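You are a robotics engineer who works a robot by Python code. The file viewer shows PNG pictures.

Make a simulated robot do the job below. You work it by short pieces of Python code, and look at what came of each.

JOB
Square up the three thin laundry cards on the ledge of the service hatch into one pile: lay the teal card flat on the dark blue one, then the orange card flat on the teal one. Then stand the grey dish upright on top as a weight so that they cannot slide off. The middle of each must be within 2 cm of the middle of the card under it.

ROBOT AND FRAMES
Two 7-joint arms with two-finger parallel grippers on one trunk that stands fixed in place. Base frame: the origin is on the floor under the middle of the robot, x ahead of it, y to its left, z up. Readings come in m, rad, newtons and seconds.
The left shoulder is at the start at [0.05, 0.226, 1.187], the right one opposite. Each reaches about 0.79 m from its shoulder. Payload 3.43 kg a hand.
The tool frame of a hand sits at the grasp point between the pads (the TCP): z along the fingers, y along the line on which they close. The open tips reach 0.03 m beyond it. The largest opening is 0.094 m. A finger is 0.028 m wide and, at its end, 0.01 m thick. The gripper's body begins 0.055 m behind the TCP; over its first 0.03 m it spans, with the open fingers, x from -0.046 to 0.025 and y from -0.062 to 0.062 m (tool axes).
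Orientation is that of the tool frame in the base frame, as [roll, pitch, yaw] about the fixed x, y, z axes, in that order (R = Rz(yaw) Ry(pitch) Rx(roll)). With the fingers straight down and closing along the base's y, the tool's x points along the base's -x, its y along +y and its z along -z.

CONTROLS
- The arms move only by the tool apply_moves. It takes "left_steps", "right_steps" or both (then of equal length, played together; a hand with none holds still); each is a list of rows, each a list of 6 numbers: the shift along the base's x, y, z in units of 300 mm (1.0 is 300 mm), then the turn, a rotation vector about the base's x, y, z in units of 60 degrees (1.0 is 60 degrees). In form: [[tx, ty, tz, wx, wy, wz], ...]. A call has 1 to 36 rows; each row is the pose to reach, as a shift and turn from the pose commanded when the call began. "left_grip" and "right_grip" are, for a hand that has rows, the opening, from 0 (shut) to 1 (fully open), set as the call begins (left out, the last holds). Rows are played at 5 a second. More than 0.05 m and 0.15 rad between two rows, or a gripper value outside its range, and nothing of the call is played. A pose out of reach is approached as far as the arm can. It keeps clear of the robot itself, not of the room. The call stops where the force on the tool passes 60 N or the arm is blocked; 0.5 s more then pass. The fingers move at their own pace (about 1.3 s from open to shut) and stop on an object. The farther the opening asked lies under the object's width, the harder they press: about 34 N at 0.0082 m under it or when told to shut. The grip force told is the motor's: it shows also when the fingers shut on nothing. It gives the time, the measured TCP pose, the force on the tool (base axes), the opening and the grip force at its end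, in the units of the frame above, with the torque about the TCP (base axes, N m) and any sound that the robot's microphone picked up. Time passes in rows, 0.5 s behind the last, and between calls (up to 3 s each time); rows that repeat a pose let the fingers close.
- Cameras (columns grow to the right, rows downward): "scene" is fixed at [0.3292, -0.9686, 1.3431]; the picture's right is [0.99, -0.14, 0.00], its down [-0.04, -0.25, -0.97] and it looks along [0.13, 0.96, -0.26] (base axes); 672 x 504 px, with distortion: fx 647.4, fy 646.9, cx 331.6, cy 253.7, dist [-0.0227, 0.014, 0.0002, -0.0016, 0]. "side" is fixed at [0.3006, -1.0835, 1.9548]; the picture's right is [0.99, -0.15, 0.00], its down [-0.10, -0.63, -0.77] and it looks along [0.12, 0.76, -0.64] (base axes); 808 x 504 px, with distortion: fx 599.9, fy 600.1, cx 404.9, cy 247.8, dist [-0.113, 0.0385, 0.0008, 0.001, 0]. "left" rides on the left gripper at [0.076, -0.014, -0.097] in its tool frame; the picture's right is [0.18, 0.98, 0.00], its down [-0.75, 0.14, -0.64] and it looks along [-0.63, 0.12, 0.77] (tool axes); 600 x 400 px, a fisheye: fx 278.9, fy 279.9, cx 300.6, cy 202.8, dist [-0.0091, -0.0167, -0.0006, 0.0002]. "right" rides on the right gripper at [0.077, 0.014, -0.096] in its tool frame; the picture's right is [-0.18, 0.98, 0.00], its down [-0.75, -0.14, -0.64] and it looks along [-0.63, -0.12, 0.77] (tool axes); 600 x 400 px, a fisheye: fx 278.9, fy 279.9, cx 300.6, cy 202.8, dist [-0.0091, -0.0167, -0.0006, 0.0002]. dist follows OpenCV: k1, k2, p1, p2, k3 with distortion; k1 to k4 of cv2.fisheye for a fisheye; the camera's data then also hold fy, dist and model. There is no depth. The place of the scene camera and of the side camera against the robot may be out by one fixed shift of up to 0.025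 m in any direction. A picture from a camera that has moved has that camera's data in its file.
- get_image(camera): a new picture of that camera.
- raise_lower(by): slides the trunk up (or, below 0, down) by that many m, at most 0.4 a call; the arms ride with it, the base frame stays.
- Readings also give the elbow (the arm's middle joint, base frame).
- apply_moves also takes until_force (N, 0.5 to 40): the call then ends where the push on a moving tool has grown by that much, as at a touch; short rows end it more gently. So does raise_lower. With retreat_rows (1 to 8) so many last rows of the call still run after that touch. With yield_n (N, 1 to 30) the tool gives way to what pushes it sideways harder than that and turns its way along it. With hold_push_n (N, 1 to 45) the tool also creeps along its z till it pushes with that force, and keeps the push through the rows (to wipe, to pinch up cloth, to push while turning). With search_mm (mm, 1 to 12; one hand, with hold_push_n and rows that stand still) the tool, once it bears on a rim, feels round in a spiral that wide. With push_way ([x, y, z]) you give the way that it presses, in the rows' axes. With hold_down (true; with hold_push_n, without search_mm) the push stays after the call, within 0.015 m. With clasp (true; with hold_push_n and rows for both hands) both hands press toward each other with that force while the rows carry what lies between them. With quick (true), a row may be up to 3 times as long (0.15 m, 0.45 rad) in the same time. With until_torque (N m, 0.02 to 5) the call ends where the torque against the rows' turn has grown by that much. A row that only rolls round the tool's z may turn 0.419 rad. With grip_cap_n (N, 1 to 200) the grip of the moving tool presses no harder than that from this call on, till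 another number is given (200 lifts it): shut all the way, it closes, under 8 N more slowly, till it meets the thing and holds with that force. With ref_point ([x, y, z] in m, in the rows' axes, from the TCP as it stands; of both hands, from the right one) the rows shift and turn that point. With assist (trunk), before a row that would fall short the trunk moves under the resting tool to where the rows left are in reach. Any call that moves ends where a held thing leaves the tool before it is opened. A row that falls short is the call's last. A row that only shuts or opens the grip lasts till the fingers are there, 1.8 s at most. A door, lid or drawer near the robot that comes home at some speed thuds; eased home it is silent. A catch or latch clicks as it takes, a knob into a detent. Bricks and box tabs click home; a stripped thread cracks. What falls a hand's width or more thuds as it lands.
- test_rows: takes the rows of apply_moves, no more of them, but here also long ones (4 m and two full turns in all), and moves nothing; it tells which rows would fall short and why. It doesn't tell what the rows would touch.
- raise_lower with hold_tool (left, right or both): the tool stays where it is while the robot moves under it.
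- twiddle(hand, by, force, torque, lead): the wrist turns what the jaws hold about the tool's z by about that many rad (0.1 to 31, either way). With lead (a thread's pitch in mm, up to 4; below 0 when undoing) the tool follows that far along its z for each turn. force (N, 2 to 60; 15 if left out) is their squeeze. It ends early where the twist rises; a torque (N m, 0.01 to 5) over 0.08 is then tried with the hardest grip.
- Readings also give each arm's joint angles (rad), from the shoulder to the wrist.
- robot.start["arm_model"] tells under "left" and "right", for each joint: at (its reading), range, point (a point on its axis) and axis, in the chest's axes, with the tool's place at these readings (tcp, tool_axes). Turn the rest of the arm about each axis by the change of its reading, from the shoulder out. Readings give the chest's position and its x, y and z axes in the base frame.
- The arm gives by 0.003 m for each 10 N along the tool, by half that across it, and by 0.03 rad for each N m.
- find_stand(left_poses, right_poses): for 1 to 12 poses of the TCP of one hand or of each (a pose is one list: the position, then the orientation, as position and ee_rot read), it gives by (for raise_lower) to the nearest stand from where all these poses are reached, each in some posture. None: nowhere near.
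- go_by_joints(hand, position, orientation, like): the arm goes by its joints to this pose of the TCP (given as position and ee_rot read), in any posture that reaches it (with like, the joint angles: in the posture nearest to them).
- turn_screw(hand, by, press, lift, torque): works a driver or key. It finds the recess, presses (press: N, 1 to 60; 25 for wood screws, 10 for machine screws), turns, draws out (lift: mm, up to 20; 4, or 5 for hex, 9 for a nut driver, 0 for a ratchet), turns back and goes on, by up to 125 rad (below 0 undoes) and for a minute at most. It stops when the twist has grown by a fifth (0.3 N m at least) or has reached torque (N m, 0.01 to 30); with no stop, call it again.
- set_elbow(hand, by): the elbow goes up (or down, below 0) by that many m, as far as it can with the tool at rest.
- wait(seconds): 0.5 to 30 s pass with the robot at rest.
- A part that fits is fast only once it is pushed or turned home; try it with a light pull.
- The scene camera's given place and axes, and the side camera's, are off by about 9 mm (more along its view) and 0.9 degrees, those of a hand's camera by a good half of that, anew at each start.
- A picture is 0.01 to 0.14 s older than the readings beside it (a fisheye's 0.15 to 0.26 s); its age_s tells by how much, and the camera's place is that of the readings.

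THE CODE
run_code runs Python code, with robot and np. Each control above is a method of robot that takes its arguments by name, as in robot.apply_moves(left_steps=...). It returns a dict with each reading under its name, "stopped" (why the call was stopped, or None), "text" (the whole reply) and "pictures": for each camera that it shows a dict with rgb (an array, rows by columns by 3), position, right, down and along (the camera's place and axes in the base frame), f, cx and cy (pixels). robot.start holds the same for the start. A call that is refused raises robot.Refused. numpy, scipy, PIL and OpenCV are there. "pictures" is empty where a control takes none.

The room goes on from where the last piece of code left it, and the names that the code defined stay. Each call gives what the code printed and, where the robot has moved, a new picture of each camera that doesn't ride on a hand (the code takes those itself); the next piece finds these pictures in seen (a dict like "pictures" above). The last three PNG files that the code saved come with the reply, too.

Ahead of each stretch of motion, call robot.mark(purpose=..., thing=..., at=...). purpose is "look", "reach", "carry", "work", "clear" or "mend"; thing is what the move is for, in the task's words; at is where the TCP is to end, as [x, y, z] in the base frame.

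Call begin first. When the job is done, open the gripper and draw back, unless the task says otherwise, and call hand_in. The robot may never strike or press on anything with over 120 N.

Request:
begin()

```text
The code runs in /workdir/runs/start0.
time: 0.0
left_position: [0.3449, 0.032, 1.3379]
left_ee_rot: [-3.14, 0.001, 3.14]
left_contact_force: [-0.3, -0.2, -0.2]
left_moment: [-0.01, -0.03, 0.02]
left_gripper_width: 0.094
left_grip_force: 0.2
left_joint angles: [2.306, 0.253, -1.389, 1.361, -0.887, 2.011, -1.805]
left_elbow: [0.2712, 0.2836, 1.3897]
right_position: [0.2978, -0.2822, 1.3491]
right_ee_rot: [3.141, 0.0, 3.14]
right_contact_force: [0.2, 0.4, -0.1]
right_moment: [0.02, 0.0, -0.01]
right_gripper_width: 0.0943
right_grip_force: 0.1
right_joint angles: [-0.009, 2.402, 0.681, 1.653, 2.539, -1.934, 0.588]
right_elbow: [0.0689, -0.4195, 1.42]
trunk travel left (down, up): [-0.215, 0.052]
chest position: [0.0003, -0.0002, 1.1866]
chest axes: [[1.0, -0.0004, 0.0], [0.0004, 1.0, 0.0], [0.0, 0.0, 1.0]]
at 0 s; pictures: scene, side
```

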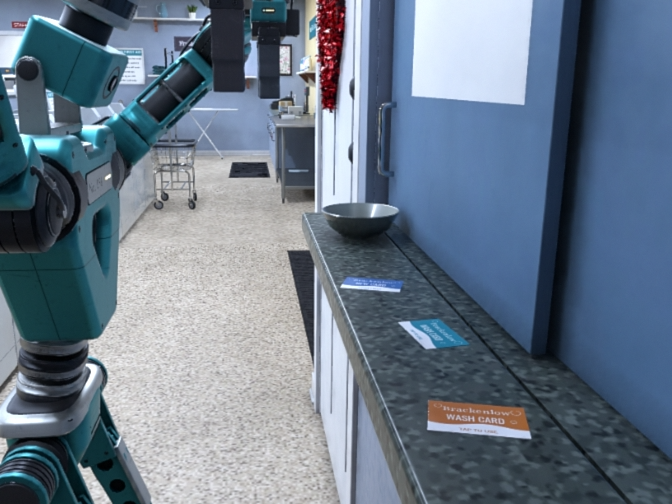

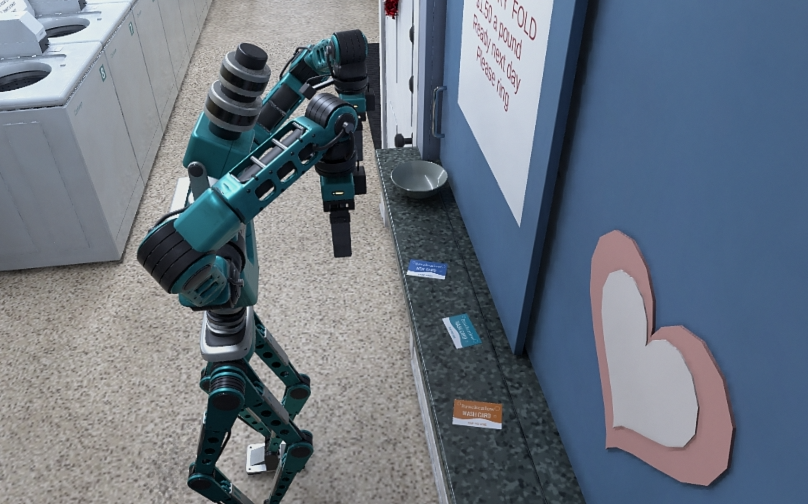

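```python
import cv2, json
from PIL import Image
s=robot.start
print(s.keys())
for k,v in s.items():
    if k not in('pictures','text'): print(k,v)
for k,v in s['pictures'].items(): print(k,{a:b for a,b in v.items() if a!='rgb'})
P={}
for c in ['scene','side','left','right']:
    r=robot.get_image(camera=c)
    P[c]=r['pictures'][c]
    print(c,{a:b for a,b in P[c].items() if a!='rgb'})
def up(img,box,k,name):
    x0,y0,x1,y1=box
    Image.fromarray(img[y0:y1,x0:x1]).resize(((x1-x0)*k,(y1-y0)*k),Image.BICUBIC).save(name)
up(P['left']['rgb'],(0,0,600,400),2,'l.png')
up(P['right']['rgb'],(0,0,600,400),2,'r.png')
up(P['scene']['rgb'],(280,180,620,480),4,'s.png')
```

```text
dict_keys(['stopped', 'text', 'time', 'left_position', 'left_ee_rot', 'left_contact_force', 'left_moment', 'left_gripper_width', 'left_grip_force', 'left_joint angles', 'left_elbow', 'right_position', 'right_ee_rot', 'right_contact_force', 'right_moment', 'right_gripper_width', 'right_grip_force', 'right_joint angles', 'right_elbow', 'trunk travel left (down, up)', 'chest position', 'chest axes', 'pictures', 'arm_model'])
stopped None
time 0.0
left_position [0.3449, 0.032, 1.3379]
left_ee_rot [-3.14, 0.001, 3.14]
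left_contact_force [-0.3, -0.2, -0.2]
left_moment [-0.01, -0.03, 0.02]
left_gripper_width 0.094
left_grip_force 0.2
left_joint angles [2.306, 0.253, -1.389, 1.361, -0.887, 2.011, -1.805]
left_elbow [0.2712, 0.2836, 1.3897]
right_position [0.2978, -0.2822, 1.3491]
right_ee_rot [3.141, 0.0, 3.14]
right_contact_force [0.2, 0.4, -0.1]
right_moment [0.02, 0.0, -0.01]
right_gripper_width 0.0943
right_grip_force 0.1
right_joint angles [-0.009, 2.402, 0.681, 1.653, 2.539, -1.934, 0.588]
right_elbow [0.0689, -0.4195, 1.42]
trunk travel left (down, up) [-0.215, 0.052]
chest position [0.0003, -0.0002, 1.1866]
chest axes [[1.0, -0.0004, 0.0], [0.0004, 1.0, 0.0], [0.0, 0.0, 1.0]]
arm_model {'left': {'at': [2.30506, 0.25272, -1.39015, 1.36171, -0.88628, 2.00992, -1.80537], 'range': [[-1.15192, 2.96706], [-0.40143, 2.56563], [-2.56563, 2.56563], [0.03491, 2.51327], [-2.86234, 2.86234], [-2.00713, 2.00713], [-3.00197, 3.00197]], 'point': [[0.05, 0.1612, 0.0], [0.05, 0.2256, 0.0], [0.1155, 0.2484, 0.0591], [0.2696, 0.2825, 0.203], [0.3032, 0.2086, 0.2546], [0.3452, 0.0327, 0.3398], [0.3452, 0.0327, 0.2848]], 'axis': [[0.0, -1.0, 0.0], [-0.67, 0.0, 0.7424], [-0.7188, -0.2501, -0.6487], [0.6925, -0.174, -0.7002], [-0.2101, 0.8798, -0.4264], [0.9726, 0.2327, 0.001], [-0.0013, 0.0011, 1.0]], 'slides': [False, False, False, False, False, False, False], 'tcp': [0.3454, 0.0325, 0.1498], 'tool_axes': [[-1.0, -0.0003, -0.0013], [-0.0003, 1.0, -0.0011], [0.0013, -0.0011, -1.0]]}, 'right': {'at': [-0.00855, 2.4014, 0.68033, 1.65248, 2.53893, -1.93452, 0.58783], 'range': [[-1.15192, 2.96706], [-0.40143, 2.56563], [-2.56563, 2.56563], [0.03491, 2.51327], [-2.86234, 2.86234], [-2.00713, 2.00713], [-3.00197, 3.00197]], 'point': [[0.05, -0.1612, 0.0], [0.05, -0.2256, 0.0], [0.0506, -0.2871, 0.0673], [0.0676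, -0.4212, 0.2327], [0.1421, -0.3852, 0.2815], [0.2977, -0.2816, 0.3527], [0.2977, -0.2816, 0.2977]], 'axis': [[0.0, -1.0, 0.0], [-1.0, 0.0, 0.0086], [0.0064, -0.6744, 0.7383], [-0.6245, 0.574, 0.5297], [0.7779, 0.5179, 0.3559], [0.5542, -0.8324, 0.0001], [0.0002, 0.0, -1.0]], 'slides': [False, False, False, False, False, False, False], 'tcp': [0.2977, -0.2816, 0.1627], 'tool_axes': [[-1.0, 0.0005, -0.0002], [0.0005, 1.0, 0.0], [0.0002, 0.0, -1.0]]}}
scene {'position': array([ 0.3292, -0.9686,  1.3431]), 'right': array([ 0.9902, -0.1394,  0.    ]), 'down': array([-0.0356, -0.2528, -0.9669]), 'along': array([ 0.1347,  0.9574, -0.2553]), 'f': 647.4, 'cx': 331.6, 'cy': 253.7, 'fy': 646.9, 'dist': array([-0.0227,  0.014 ,  0.0002, -0.0016,  0.    ]), 'model': 'radial', 'age_s': 0.089}
right {'position': array([ 0.221 , -0.2686,  1.4464]), 'right': array([1.833e-01, 9.830e-01, 7.000e-04]), 'down': array([ 0.7541, -0.141 ,  0.6414]), 'along': array([ 0.6307, -0.1171, -0.7672]), 'f': 278.9, 'cx': 300.6, 'cy': 202.8, 'fy': 279.9, 'dist': array([-0.0091, -0.0167, -0.0006,  0.0002]), 'model': 'fisheye', 'age_s': 0.198}
left {'position': array([0.2695, 0.0165, 1.4346]), 'right': array([-0.1864,  0.9824, -0.0023]), 'down': array([0.7525, 0.1443, 0.6427]), 'along': array([ 0.6317,  0.1181, -0.7661]), 'f': 278.9, 'cx': 300.6, 'cy': 202.8, 'fy': 279.9, 'dist': array([-0.0091, -0.0167, -0.0006,  0.0002]), 'model': 'fisheye', 'age_s': 0.209}
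side {'position': array([ 0.3006, -1.0835,  1.9548]), 'right': array([ 0.9883, -0.1528,  0.    ]), 'down': array([-0.0981, -0.6345, -0.7667]), 'along': array([ 0.1171,  0.7577, -0.642 ]), 'f': 599.9, 'cx': 404.9, 'cy': 247.8, 'fy': 600.1, 'dist': array([-0.113 ,  0.0385,  0.0008,  0.001 ,  0.    ]), 'model': 'radial', 'age_s': 0.064}
scene {'position': array([ 0.3292, -0.9686,  1.3431]), 'right': array([ 0.9902, -0.1394,  0.    ]), 'down': array([-0.0356, -0.2528, -0.9669]), 'along': array([ 0.1347,  0.9574, -0.2553]), 'f': 647.4, 'cx': 331.6, 'cy': 253.7, 'fy': 646.9, 'dist': array([-0.0227,  0.014 ,  0.0002, -0.0016,  0.    ]), 'model': 'radial', 'age_s': 0.089}
side {'position': array([ 0.3006, -1.0835,  1.9548]), 'right': array([ 0.9883, -0.1528,  0.    ]), 'down': array([-0.0981, -0.6345, -0.7667]), 'along': array([ 0.1171,  0.7577, -0.642 ]), 'f': 599.9, 'cx': 404.9, 'cy': 247.8, 'fy': 600.1, 'dist': array([-0.113 ,  0.0385,  0.0008,  0.001 ,  0.    ]), 'model': 'radial', 'age_s': 0.064}
left {'position': array([0.2695, 0.0165, 1.4346]), 'right': array([-0.1864,  0.9824, -0.0023]), 'down': array([0.7525, 0.1443, 0.6427]), 'along': array([ 0.6317,  0.1181, -0.7661]), 'f': 278.9, 'cx': 300.6, 'cy': 202.8, 'fy': 279.9, 'dist': array([-0.0091, -0.0167, -0.0006,  0.0002]), 'model': 'fisheye', 'age_s': 0.209}
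right {'position': array([ 0.221 , -0.2686,  1.4464]), 'right': array([1.833e-01, 9.830e-01, 7.000e-04]), 'down': array([ 0.7541, -0.141 ,  0.6414]), 'along': array([ 0.6307, -0.1171, -0.7672]), 'f': 278.9, 'cx': 300.6, 'cy': 202.8, 'fy': 279.9, 'dist': array([-0.0091, -0.0167, -0.0006,  0.0002]), 'model': 'fisheye', 'age_s': 0.198}
at 0 s; pictures: l.png, r.png, s.png
```

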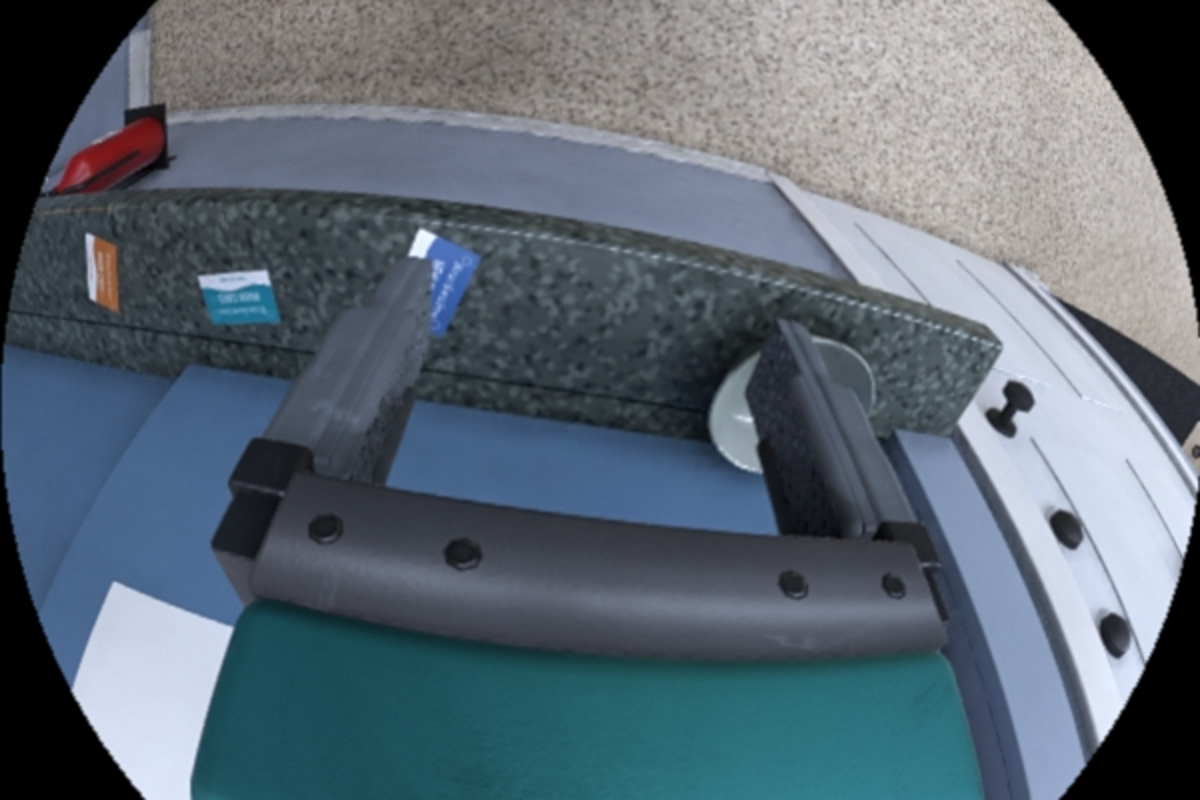

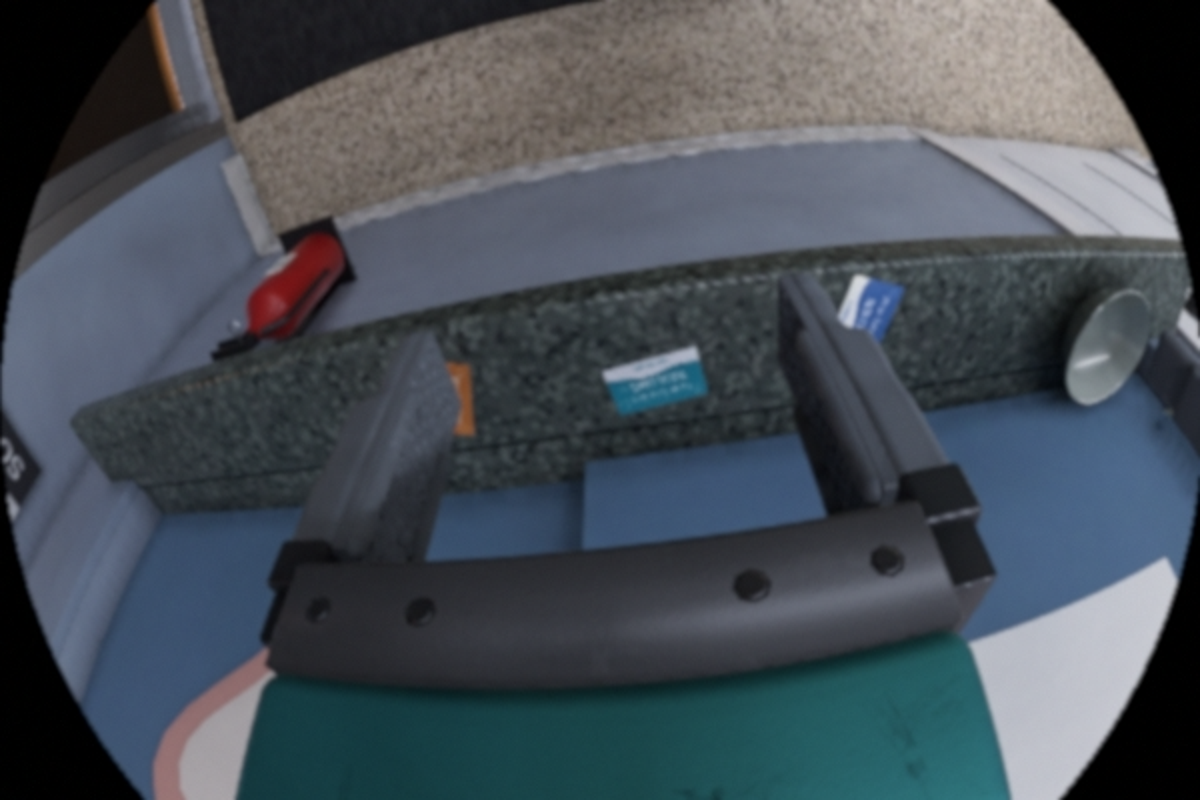

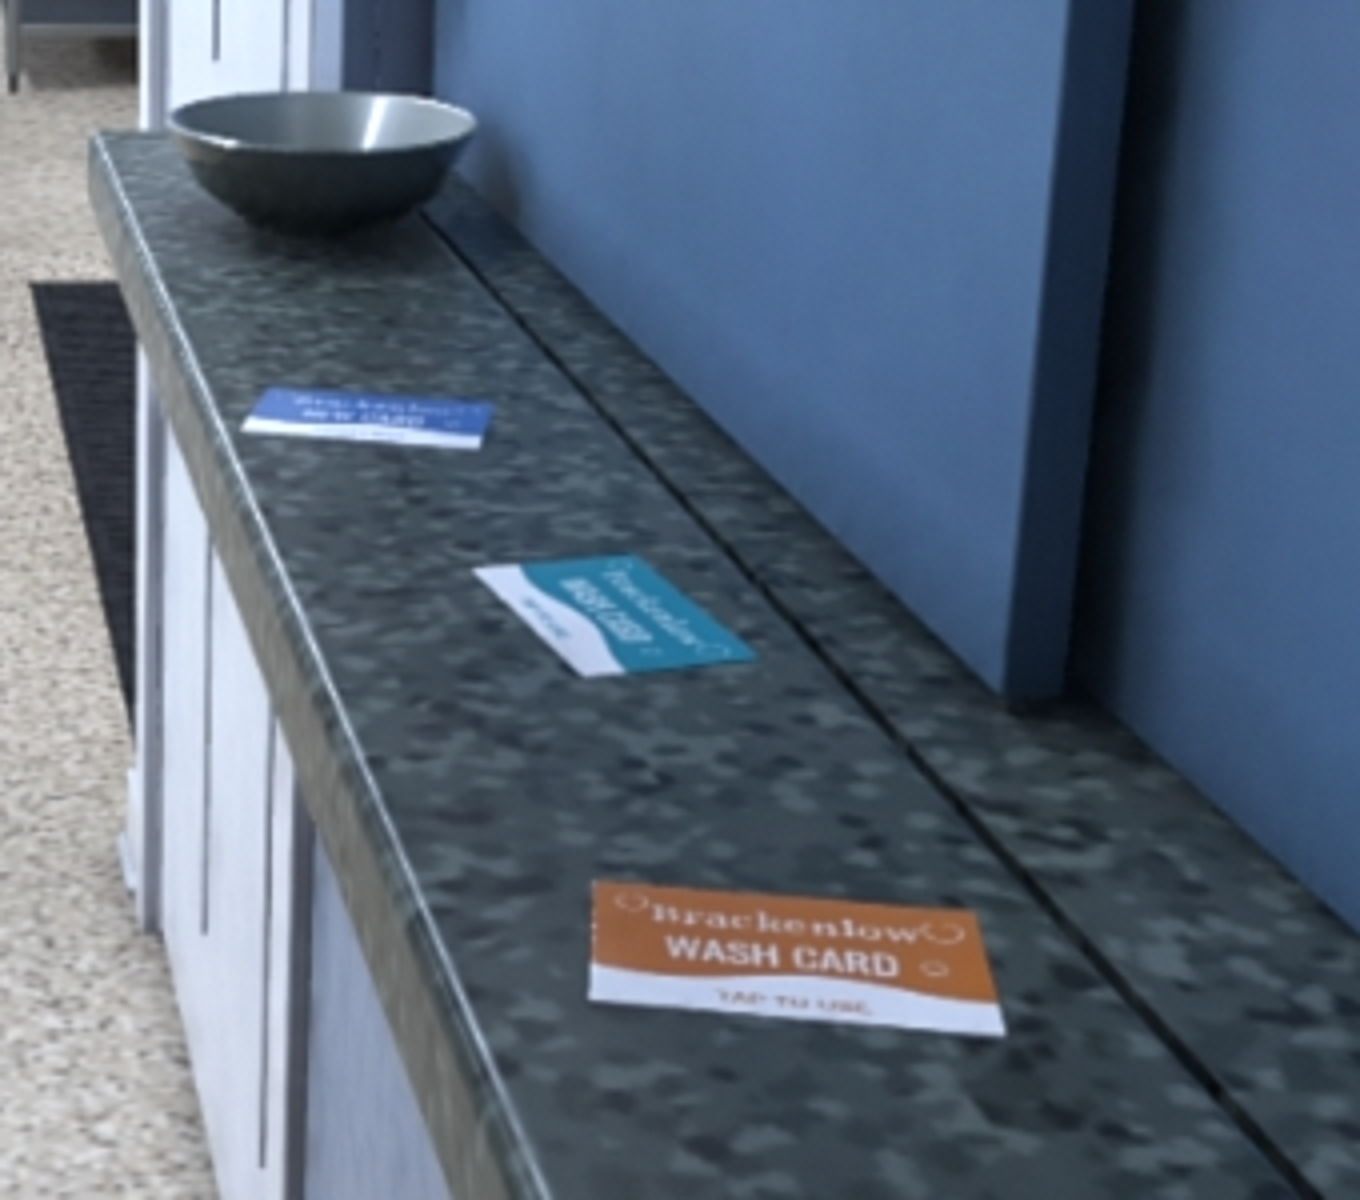

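```python
up(P['side']['rgb'],(360,130,560,450),4,'s2.png')
up(P['left']['rgb'],(20,80,280,200),6,'l.png')
up(P['right']['rgb'],(200,110,470,240),6,'r.png')
```

```text
at 0 s; pictures: s2.png, l.png, r.png
```

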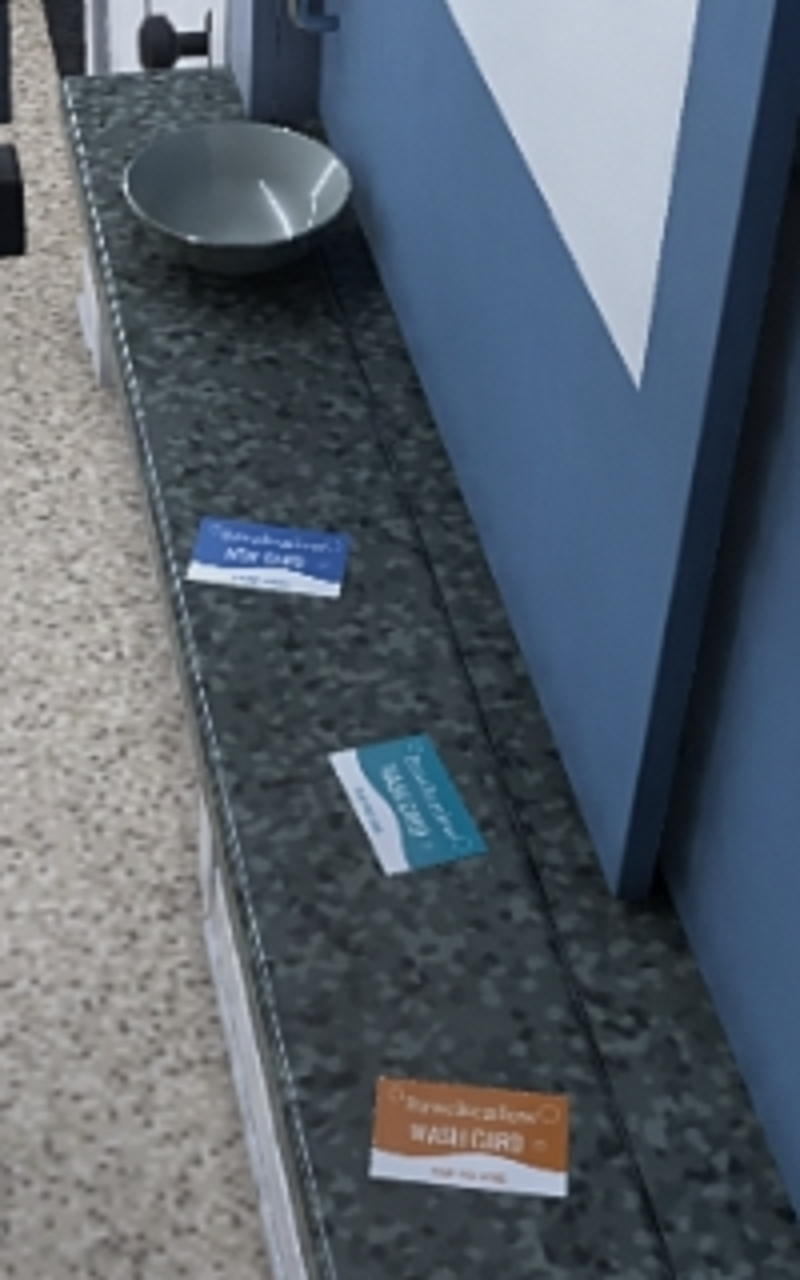

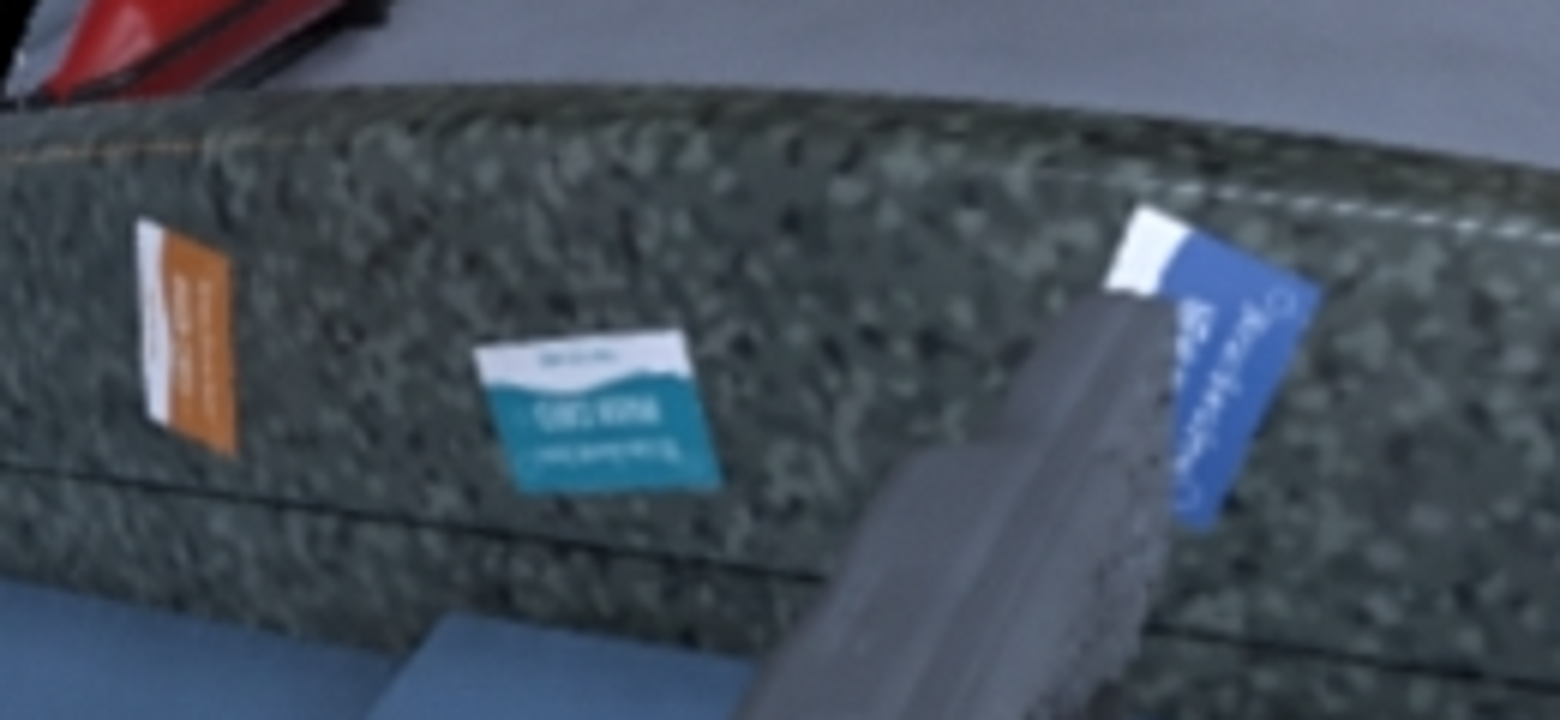

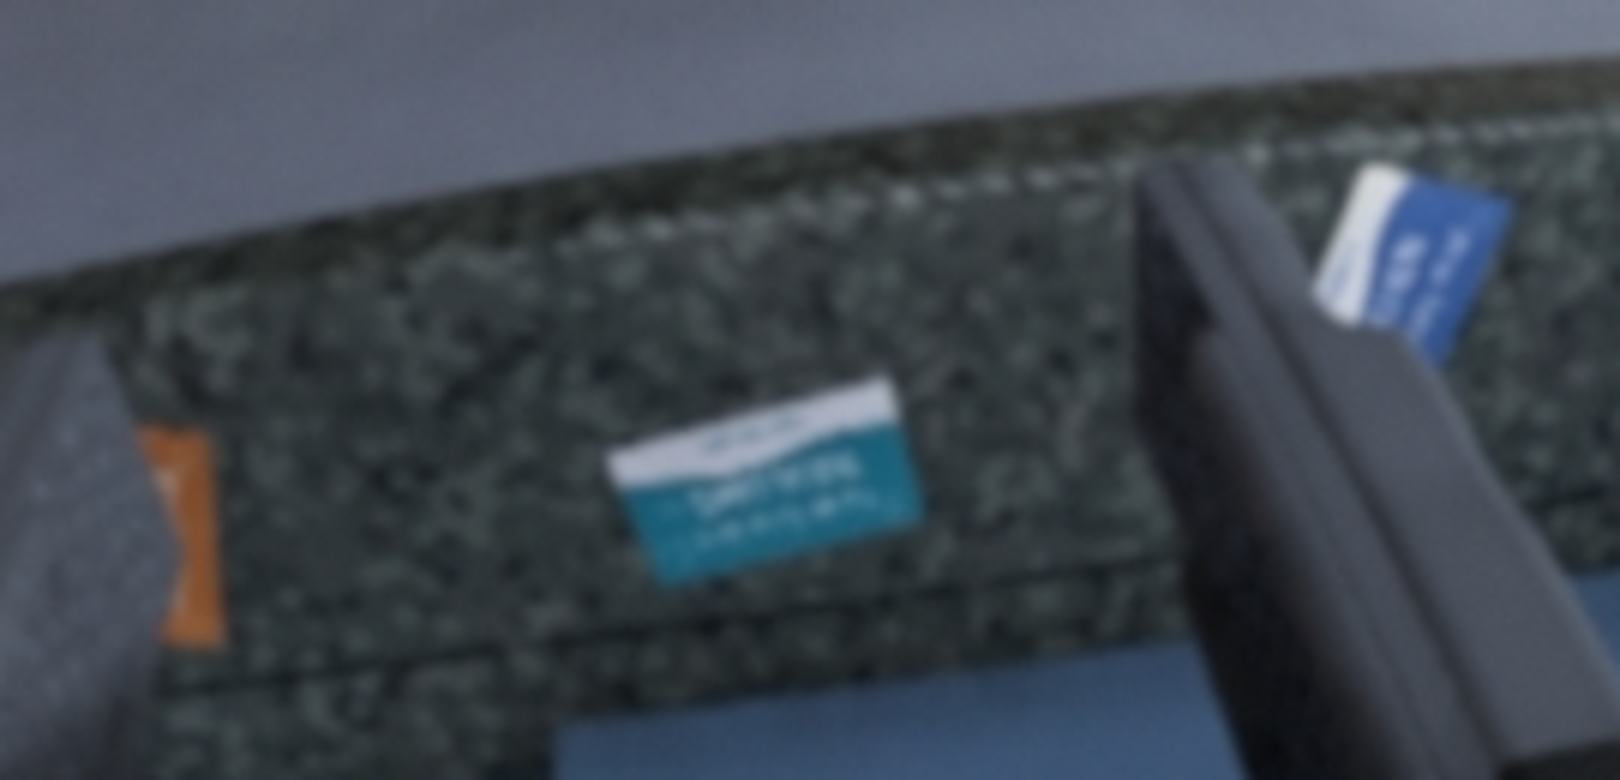

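```python
from scipy.spatial.transform import Rotation as Rot
from scipy.optimize import least_squares
def KD(c):
    return np.array([[c['f'],0,c['cx']],[0,c['fy'],c['cy']],[0,0,1.]]),np.array(c['dist'],float)
def RC(c):
    R=np.array([c['right'],c['down'],c['along']]).T
    u,_,vt=np.linalg.svd(R); return u@vt
def ray(c,uv):
    K,D=KD(c); p=np.array(uv,float).reshape(-1,1,2)
    n=cv2.fisheye.undistortPoints(p,K,D) if c['model']=='fisheye' else cv2.undistortPoints(p,K,D)
    n=n.reshape(-1,2); d=np.c_[n,np.ones(len(n))]@RC(c).T
    return d/np.linalg.norm(d,axis=1)[:,None]
def proj(c,X):
    X=np.array(X,float).reshape(-1,3); K,D=KD(c)
    Y=(X-c['position'])@RC(c)
    if c['model']=='fisheye':
        r=np.hypot(Y[:,0],Y[:,1]); th=np.arctan2(r,Y[:,2])
        td=th*(1+D[0]*th**2+D[1]*th**4+D[2]*th**6+D[3]*th**8)
        return np.c_[K[0,0]*td*Y[:,0]/r+K[0,2],K[1,1]*td*Y[:,1]/r+K[1,2]]
    return cv2.projectPoints(Y.reshape(-1,1,3),np.zeros(3),np.zeros(3),K,D)[0].reshape(-1,2)
def onz(c,uv,z):
    d=ray(c,uv); return c['position']+d*((z-c['position'][2])/d[:,2])[:,None]
def tri(obs):
    A=np.zeros((3,3));b=np.zeros(3)
    for c,uv in obs:
        d=ray(c,uv)[0];M=np.eye(3)-np.outer(d,d);A+=M;b+=M@c['position']
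    return np.linalg.solve(A,b)
def un(pts,x0,y0,k): return [None if p is None else ((p[0]+.5)/k-.5+x0,(p[1]+.5)/k-.5+y0) for p in pts]
# corner order: TL,TR,BR,BL (as the card reads)
O={'scene':{'blue':un([(270,388),(496,402),(480,448),(241,431)],280,180,4),'teal':un([(635,555),(760,658),(583,677),(472,569)],280,180,4),'orange':un([(594,880),(976,911),(1005,1035),(588,999)],280,180,4)},
'side':{'blue':un([(205,517),(351,534),(340,597),(186,579)],360,130,4),'teal':un([(423,734),(488,853),(388,874),(329,753)],360,130,4),'orange':un([(379,1076),(569,1094),(567,1196),(369,1177)],360,130,4)},
'left':{'blue':un([(1326,287),(1210,535),None,(1142,202)],20,80,6),'teal':un([(725,486),(521,494),(473,348),(680,330)],20,80,6),'orange':un([(231,257),(238,460),(148,414),(137,216)],20,80,6)},
'right':{'blue':un([(1517,201),None,None,(1368,160)],200,110,6),'teal':un([(929,518),(665,589),(604,454),(888,374)],200,110,6),'orange':un([(212,429),(227,647),None,None],200,110,6)}}
for n in ['blue','teal','orange']:
    for cs in (['scene','side'],['left','right'],list(O)):
        X=[]
        for i in range(4):
            ob=[(P[c],O[c][n][i]) for c in cs if O[c][n][i]]
            X.append(tri(ob) if len(ob)>1 else np.full(3,np.nan))
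        X=np.array(X);print(n,cs,np.round(X,4).tolist(),np.round(np.linalg.norm(X-np.roll(X,-1,0),axis=1),4))
def adj(c,p):
    d=dict(c);R=Rot.from_rotvec(p[3:6]).as_matrix()@RC(c)
    d['position']=c['position']+p[:3];d['right'],d['down'],d['along']=R.T;return d
def card(x,y,a,z,L=.0856,W=.054):
    u=np.array([np.cos(a),np.sin(a),0]);v=np.array([-np.sin(a),np.cos(a),0]);c=np.array([x,y,z])
    return np.array([c-u*L/2+v*W/2,c+u*L/2+v*W/2,c+u*L/2-v*W/2,c-u*L/2-v*W/2])
names=['blue','teal','orange'];cams=['scene','side','left','right']
def res(p):
    r=[]
    z,L,W=p[9:12];sh=p[36:39]
    for j,c in enumerate(cams):
        q=p[12+6*j:18+6*j].copy();sg=(.007,.012) if j<2 else (.004,.007)
        r+=list(q[:3]/sg[0])+list(q[3:]/sg[1])
        if j<2:q[:3]+=sh
        C=adj(P[c],q)
        for i,n in enumerate(names):
            uv=proj(C,card(*p[3*i:3*i+3],z,L,W))
            for k in range(4):
                if O[c][n][k]: r+=list((uv[k]-O[c][n][k])/.4)
    r+=list(sh/.015)
    return np.array(r)
p0=np.zeros(39);p0[:12]=[.53,0,-.3,.57,-.2,-1.4,.53,-.4,-.3,1.0,.0856,.054]
S=least_squares(res,p0);p=S.x
sd=np.sqrt(np.diag(np.linalg.inv(S.jac.T@S.jac)))
print(S.cost,np.round(p,4),np.round(sd[:12],4))
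```

```text
blue ['scene', 'side'] [[0.4728, -0.0822, 1.0717], [0.5504, -0.1087, 1.0713], [0.5335, -0.1572, 1.0705], [0.4545, -0.1314, 1.0718]] [0.0821 0.0514 0.0831 0.0526]
blue ['left', 'right'] [[0.4599, -0.0421, 1.0495], [nan, nan, nan], [nan, nan, nan], [0.4428, -0.0923, 1.0477]] [  nan   nan   nan 0.053]
blue ['scene', 'side', 'left', 'right'] [[0.471, -0.0429, 1.0472], [0.5543, -0.0741, 1.0483], [0.5335, -0.1572, 1.0705], [0.4524, -0.0938, 1.0472]] [0.0889 0.0885 0.1055 0.0541]
teal ['scene', 'side'] [[0.5545, -0.2646, 1.0709], [0.5659, -0.3469, 1.0711], [0.5152, -0.3518, 1.0707], [0.504, -0.2698, 1.0709]] [0.0831 0.0509 0.0828 0.0508]
teal ['left', 'right'] [[0.5476, -0.2285, 1.0483], [0.56, -0.3128, 1.0491], [0.5072, -0.3224, 1.0471], [0.494, -0.2368, 1.0478]] [0.0852 0.0537 0.0866 0.0542]
teal ['scene', 'side', 'left', 'right'] [[0.5585, -0.2319, 1.0455], [0.571, -0.3177, 1.0459], [0.5165, -0.3254, 1.0469], [0.5042, -0.2395, 1.0468]] [0.0866 0.0551 0.0868 0.0548]
orange ['scene', 'side'] [[0.485, -0.4675, 1.0733], [0.5659, -0.488, 1.0702], [0.5502, -0.5387, 1.0709], [0.4692, -0.5187, 1.0745]] [0.0835 0.0531 0.0835 0.0536]
orange ['left', 'right'] [[0.4764, -0.435, 1.048], [0.5583, -0.4578, 1.0504], [nan, nan, nan], [nan, nan, nan]] [0.0851    nan    nan    nan]
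orange ['scene', 'side', 'left', 'right'] [[0.4865, -0.4407, 1.0459], [0.5706, -0.4659, 1.0459], [0.5544, -0.521, 1.0493], [0.4712, -0.496, 1.0496]] [0.0878 0.0576 0.0869 0.0575]
22.393037699669303 [ 4.9260e-01 -8.2400e-02 -3.3790e-01  5.2750e-01 -2.7720e-01 -1.4275e+00
  5.1120e-01 -4.7740e-01 -2.8890e-01  1.0446e+00  8.6300e-02  5.4200e-02
 -1.6000e-03 -3.4000e-03 -4.2000e-03 -4.0000e-03 -6.1000e-03  1.2800e-02
 -6.0000e-04  4.0000e-03  2.5000e-03  3.7000e-03  1.5000e-03 -0.0000e+00
  7.0000e-04 -1.0000e-03  0.0000e+00  8.0000e-04  4.0000e-04  2.0000e-04
  0.0000e+00  8.0000e-04  5.0000e-04 -5.5000e-03  7.5000e-03 -2.1000e-03
 -1.0200e-02  2.6000e-03 -7.9000e-03] [0.0043 0.0033 0.0068 0.0046 0.0036 0.0057 0.0046 0.005  0.006  0.0057
 0.001  0.0007]
at 0 s; pictures: none, as the robot has not moved
```

```python
def res2(p): return np.r_[res(p),(p[10]-.0858)/.0003,(p[11]-.054)/.0003]
S=least_squares(res2,p);p=S.x;print(np.round(p,4))
Q={}
for j,c in enumerate(cams):
    q=p[12+6*j:18+6*j].copy()
    if j<2:q[:3]+=p[36:39]
    Q[c]=q
C={c:adj(P[c],Q[c]) for c in cams};Z=p[9]
print('edge scene',onz(C['scene'],un([(100,140),(240,470),(400,830),(551,1195)],280,180,4),Z))
print('edge side',onz(C['side'],un([(68,80),(178,580),(268,980),(330,1275)],360,130,4),Z))
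print('edge left',onz(C['left'],un([(100,152),(1190,188),(1520,234)],20,80,6),Z))
print('edge right',onz(C['right'],un([(610,238),(905,193),(1520,128)],200,110,6),Z))
print('groove',onz(C['scene'],un([(425,215),(800,630),(1310,1195)],280,180,4),Z))
print('shutter',onz(C['scene'],un([(520,235),(1005,705),(1068,697),(1355,935)],280,180,4),Z))
print('shutter',onz(C['side'],un([(370,250),(618,900),(650,897),(795,1210)],360,130,4),Z))
def onx(c,uv,x):
    d=ray(c,uv); return c['position']+d*((x-c['position'][0])/d[:,0])[:,None]
print('lower edge',onx(C['scene'],un([(92,195),(210,520),(320,840),(455,1195)],280,180,4),.437))
print('lower edge',onx(C['left'],un([(600,85),(1200,120)],20,80,6),.437))
print('wall foot',onz(C['left'],un([(400,122),(600,143),(400,108)],0,0,2),0.0))
def top(c,z,x0=.38,x1=.72,y0=-.6,y1=.45,s=1500):
    ys=np.arange(y1,y0,-1/s);xs=np.arange(x1,x0,-1/s);YY,XX=np.meshgrid(ys,xs)
    uv=proj(c,np.c_[XX.ravel(),YY.ravel(),np.full(XX.size,z)]).astype(np.float32)
    return cv2.remap(c['rgb'],uv[:,0].reshape(XX.shape),uv[:,1].reshape(XX.shape),cv2.INTER_CUBIC)
Image.fromarray(np.vstack([top(C[c],Z) for c in ['side','left']])).save('top.png')
up(P['scene']['rgb'],(305,190,415,250),12,'s.png')
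a=np.array(Image.fromarray(P['side']['rgb'][150:210,380:460]).resize((800,600),Image.BICUBIC))
b=np.array(Image.fromarray(P['left']['rgb'][165:240,345:445]).resize((800,600),Image.BICUBIC))
Image.fromarray(np.hstack([a,b])).save('d.png')
```

```text
[ 4.9150e-01 -8.2700e-02 -3.3800e-01  5.2610e-01 -2.7660e-01 -1.4274e+00
  5.1000e-01 -4.7580e-01 -2.8890e-01  1.0465e+00  8.5900e-02  5.4000e-02
 -1.7000e-03 -3.3000e-03 -3.4000e-03 -3.8000e-03 -6.2000e-03  1.2900e-02
 -6.0000e-04  4.6000e-03  1.6000e-03  3.2000e-03  1.7000e-03 -2.0000e-04
  7.0000e-04 -1.6000e-03  0.0000e+00  5.0000e-04  5.0000e-04  0.0000e+00
  1.0000e-04  1.2000e-03  6.0000e-04 -5.1000e-03  7.5000e-03 -1.9000e-03
 -1.0400e-02  6.4000e-03 -8.4000e-03]
edge scene [[ 0.43706216  0.42826539  1.04651458]
 [ 0.43575278 -0.13697169  1.04651458]
 [ 0.43690587 -0.40743787  1.04651458]
 [ 0.43550094 -0.55694966  1.04651458]]
edge side [[ 0.44004661  0.4562299   1.04651458]
 [ 0.43722704 -0.09409177  1.04651458]
 [ 0.43655724 -0.37650563  1.04651458]
 [ 0.43427563 -0.5351896   1.04651458]]
edge left [[ 0.43470252 -0.50848156  1.04651458]
 [ 0.43653876 -0.08092224  1.04651458]
 [ 0.43716717  0.00389226  1.04651458]]
edge right [[ 0.43507066 -0.30903978  1.04651458]
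 [ 0.43483791 -0.22828234  1.04651458]
 [ 0.43597631 -0.04438936  1.04651458]]
groove [[ 0.57788358  0.23243821  1.04651458]
 [ 0.57692882 -0.29654705  1.04651458]
 [ 0.57658483 -0.57457884  1.04651458]]
shutter [[ 0.61389268  0.18748588  1.04651458]
 [ 0.61389911 -0.35412416  1.04651458]
 [ 0.63331424 -0.35107475  1.04651458]
 [ 0.63927693 -0.48348539  1.04651458]]
shutter [[ 0.61193897  0.20618213  1.04651458]
 [ 0.61335124 -0.35571677  1.04651458]
 [ 0.62934704 -0.35644643  1.04651458]
 [ 0.63980543 -0.53725999  1.04651458]]
lower edge [[ 0.437       0.48259856  1.00330213]
 [ 0.437      -0.04972945  0.99700155]
 [ 0.437      -0.29836408  0.98905159]
 [ 0.437      -0.4763153   0.99210001]]
lower edge [[ 0.437      -0.29328276  0.99686423]
 [ 0.437      -0.09162836  0.99614713]]
wall foot [[ 0.60289561 -0.46071133  0.        ]
 [ 0.59583325  0.06986014  0.        ]
 [ 0.56380251 -0.46356652  0.        ]]
at 0 s; pictures: top.png, s.png, d.png
```

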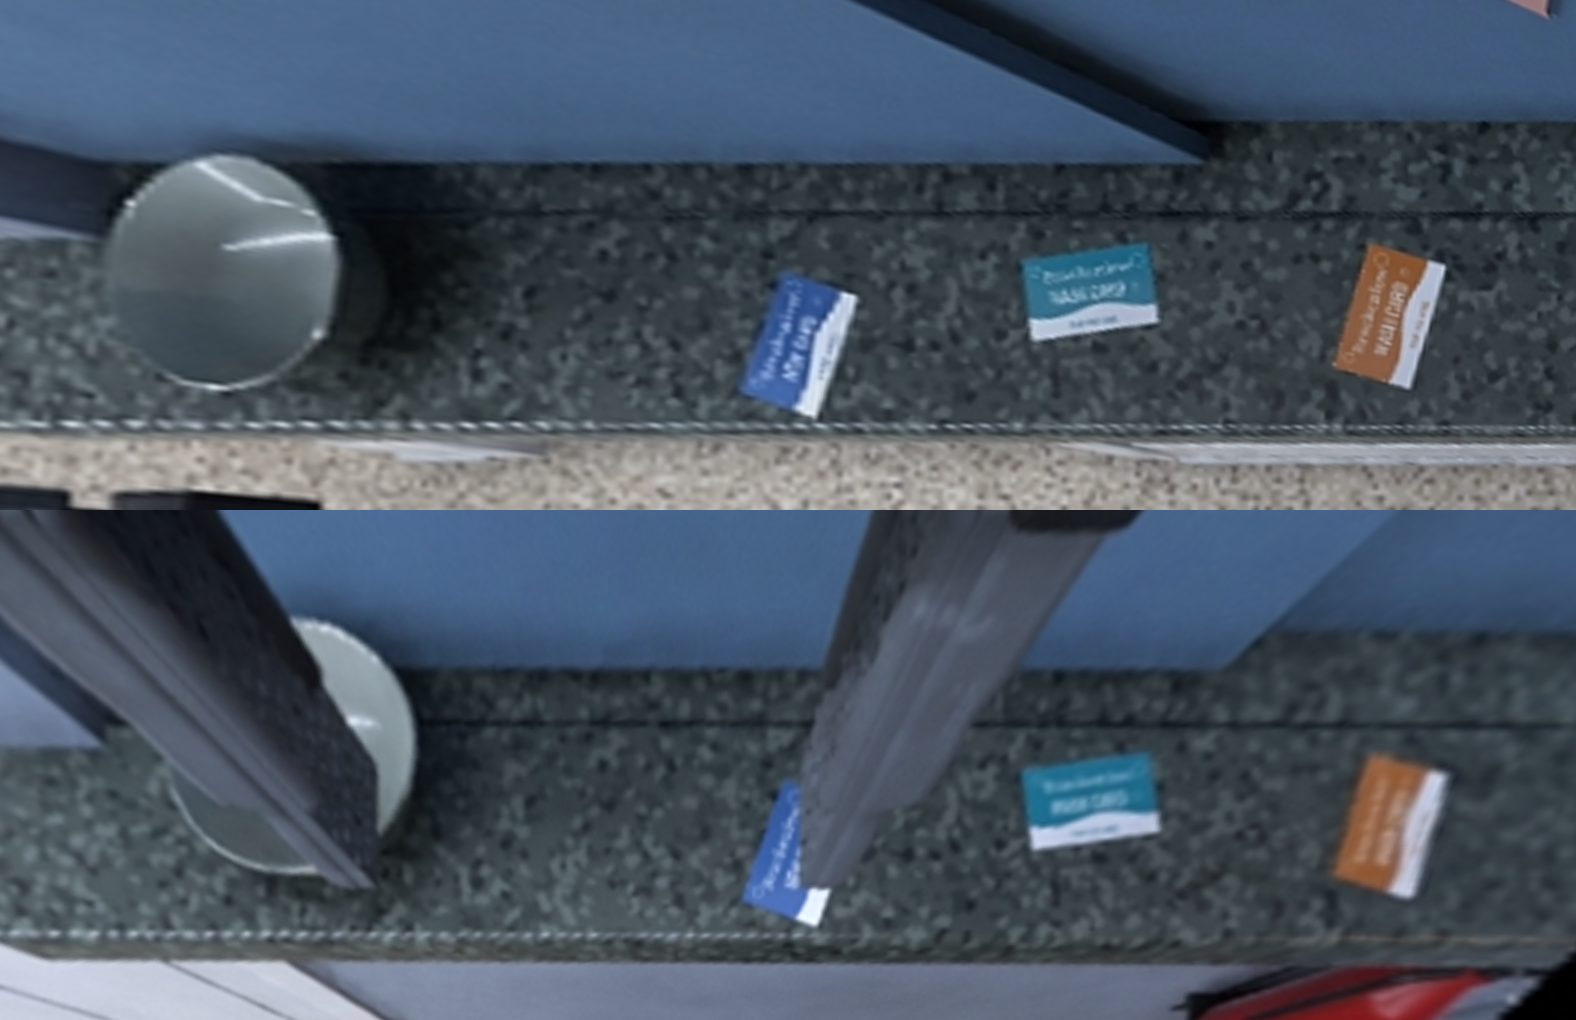

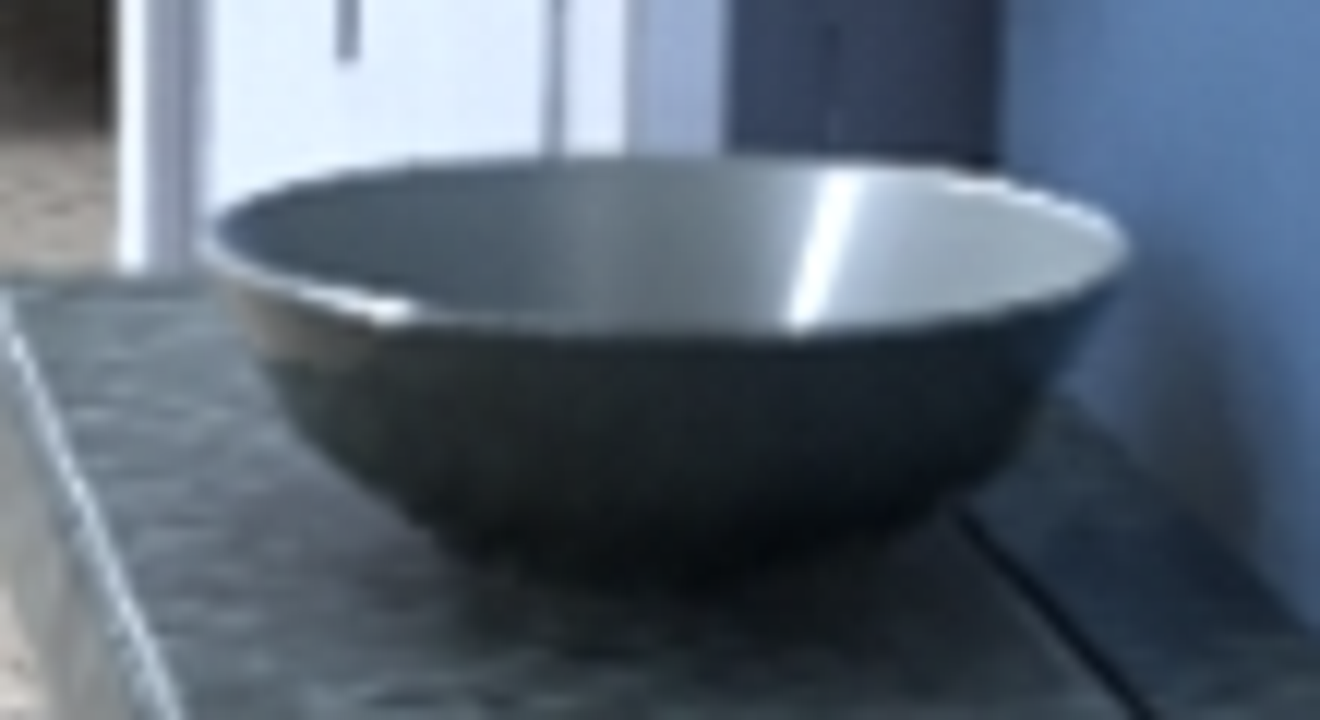

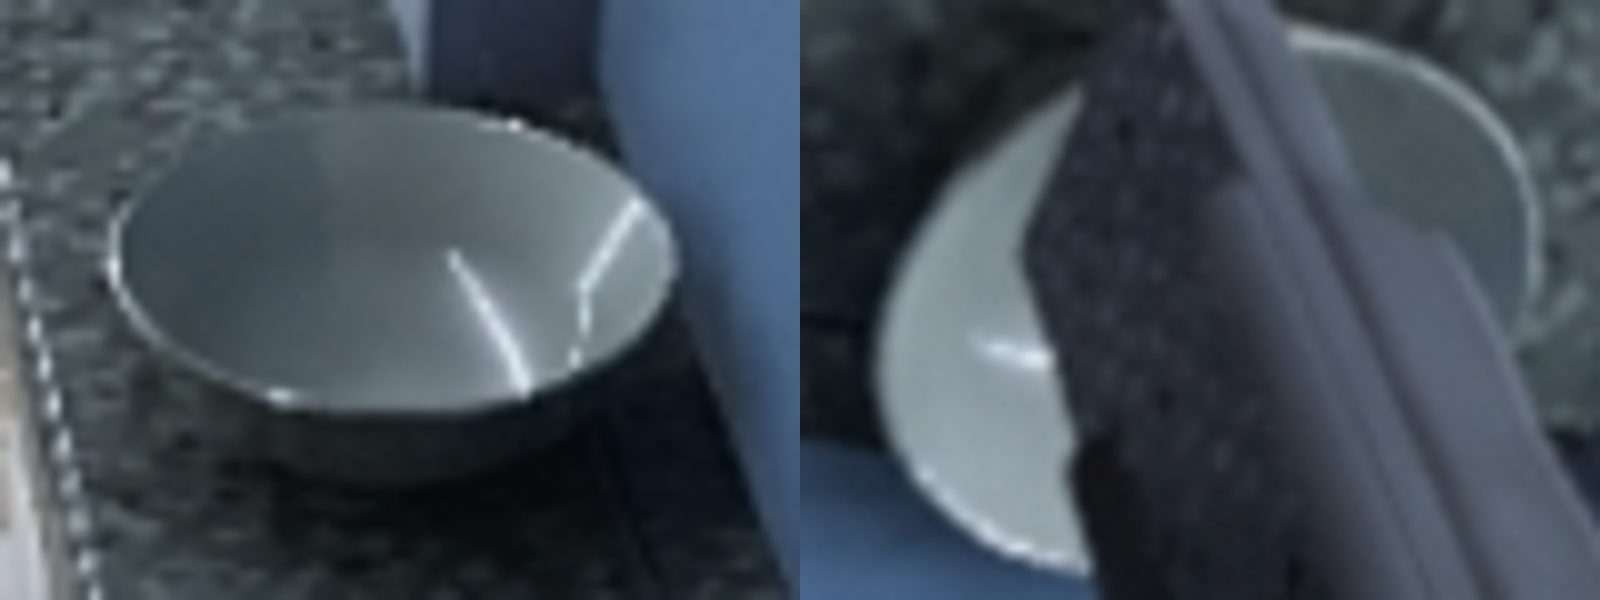

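```python
rim={'scene':un([(200,245),(1130,245),(670,156),(670,340),(400,172),(950,175),(390,320),(960,316)],305,190,12),
'side':un([(109,258),(678,255),(390,102),(390,412),(280,402),(520,398),(515,121),(200,142)],380,150,10),
'left':un([(75,370),(135,200),(270,90),(500,30),(650,80),(738,230),(140,505),(260,572)],345,165,8),
'right':un([(1128,289),(1151,315),(1087,404),(1066,375),(1085,322),(1133,370)],0,0,2)}
def rres(q):
    return np.concatenate([np.linalg.norm(proj(C[c],np.c_[q[0]+q[3]*np.cos(t),q[1]+q[3]*np.sin(t),np.full(len(t),q[2])])[None]-np.array(v)[:,None],axis=2).min(1) for c,v in rim.items() for t in [np.linspace(0,2*np.pi,3000)]])
Sd=least_squares(rres,[.52,.23,1.09,.073],diff_step=1e-4);print(Sd.x,np.round(Sd.fun,1))
up(P['scene']['rgb'],(195,0,315,110),9,'s.png')
up(P['side']['rgb'],(270,20,410,270),5,'s2.png')
up(P['left']['rgb'],(110,110,480,290),4,'l.png')
R0=Rot.from_matrix(np.diag([-1.,1,-1]))
def Rz(a): return Rot.from_rotvec([0,0,a])
cmd={h:[np.array(s[h+'_position']),Rot.from_euler('xyz',s[h+'_ee_rot'])] for h in('left','right')}
def rows(h,poses):
    p0,r0=cmd[h]
    return [list((np.array(p_)-p0)/.3)+list((r_*r0.inv()).as_rotvec()/(np.pi/3)) for p_,r_ in poses]
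T=[([.526,-.2766,1.14],Rz(-1.4274)*R0),([.526,-.2766,1.075],Rz(-1.4274)*R0),([.526,-.2766,1.11],Rz(-1.4274)*R0),([.4915,-.083,1.11],Rz(-.338)*R0),([.4915,-.083,1.075],Rz(-.338)*R0),([.4915,-.083,1.11],Rz(-.338)*R0),([.51,-.476,1.11],Rz(-.289)*R0),([.51,-.476,1.075],Rz(-.289)*R0)]
print(robot.test_rows(right_steps=rows('right',T))['text'])
```

```text
[0.52578433 0.22679892 1.09558183 0.07415842] [0.2 0.6 0.1 0.4 0.4 0.2 0.6 0.3 0.  0.1 0.3 0.4 0.  0.3 0.  0.3 0.1 0.2
 0.1 0.2 0.4 0.6 0.5 0.5 0.  0.7 0.8 0.  0.5 0.6]
right hand would fall short: row 4, 5, 6, 7 (row 4: joint 1, 2 at its end (1 is at the shoulder); short by 0.087 m and 0.471 rad; another posture of the arm reaches the last pose; with assist the robot looks for a place from which the rows are in reach)
at 0 s; pictures: scene, side, s.png, s2.png, l.png
```

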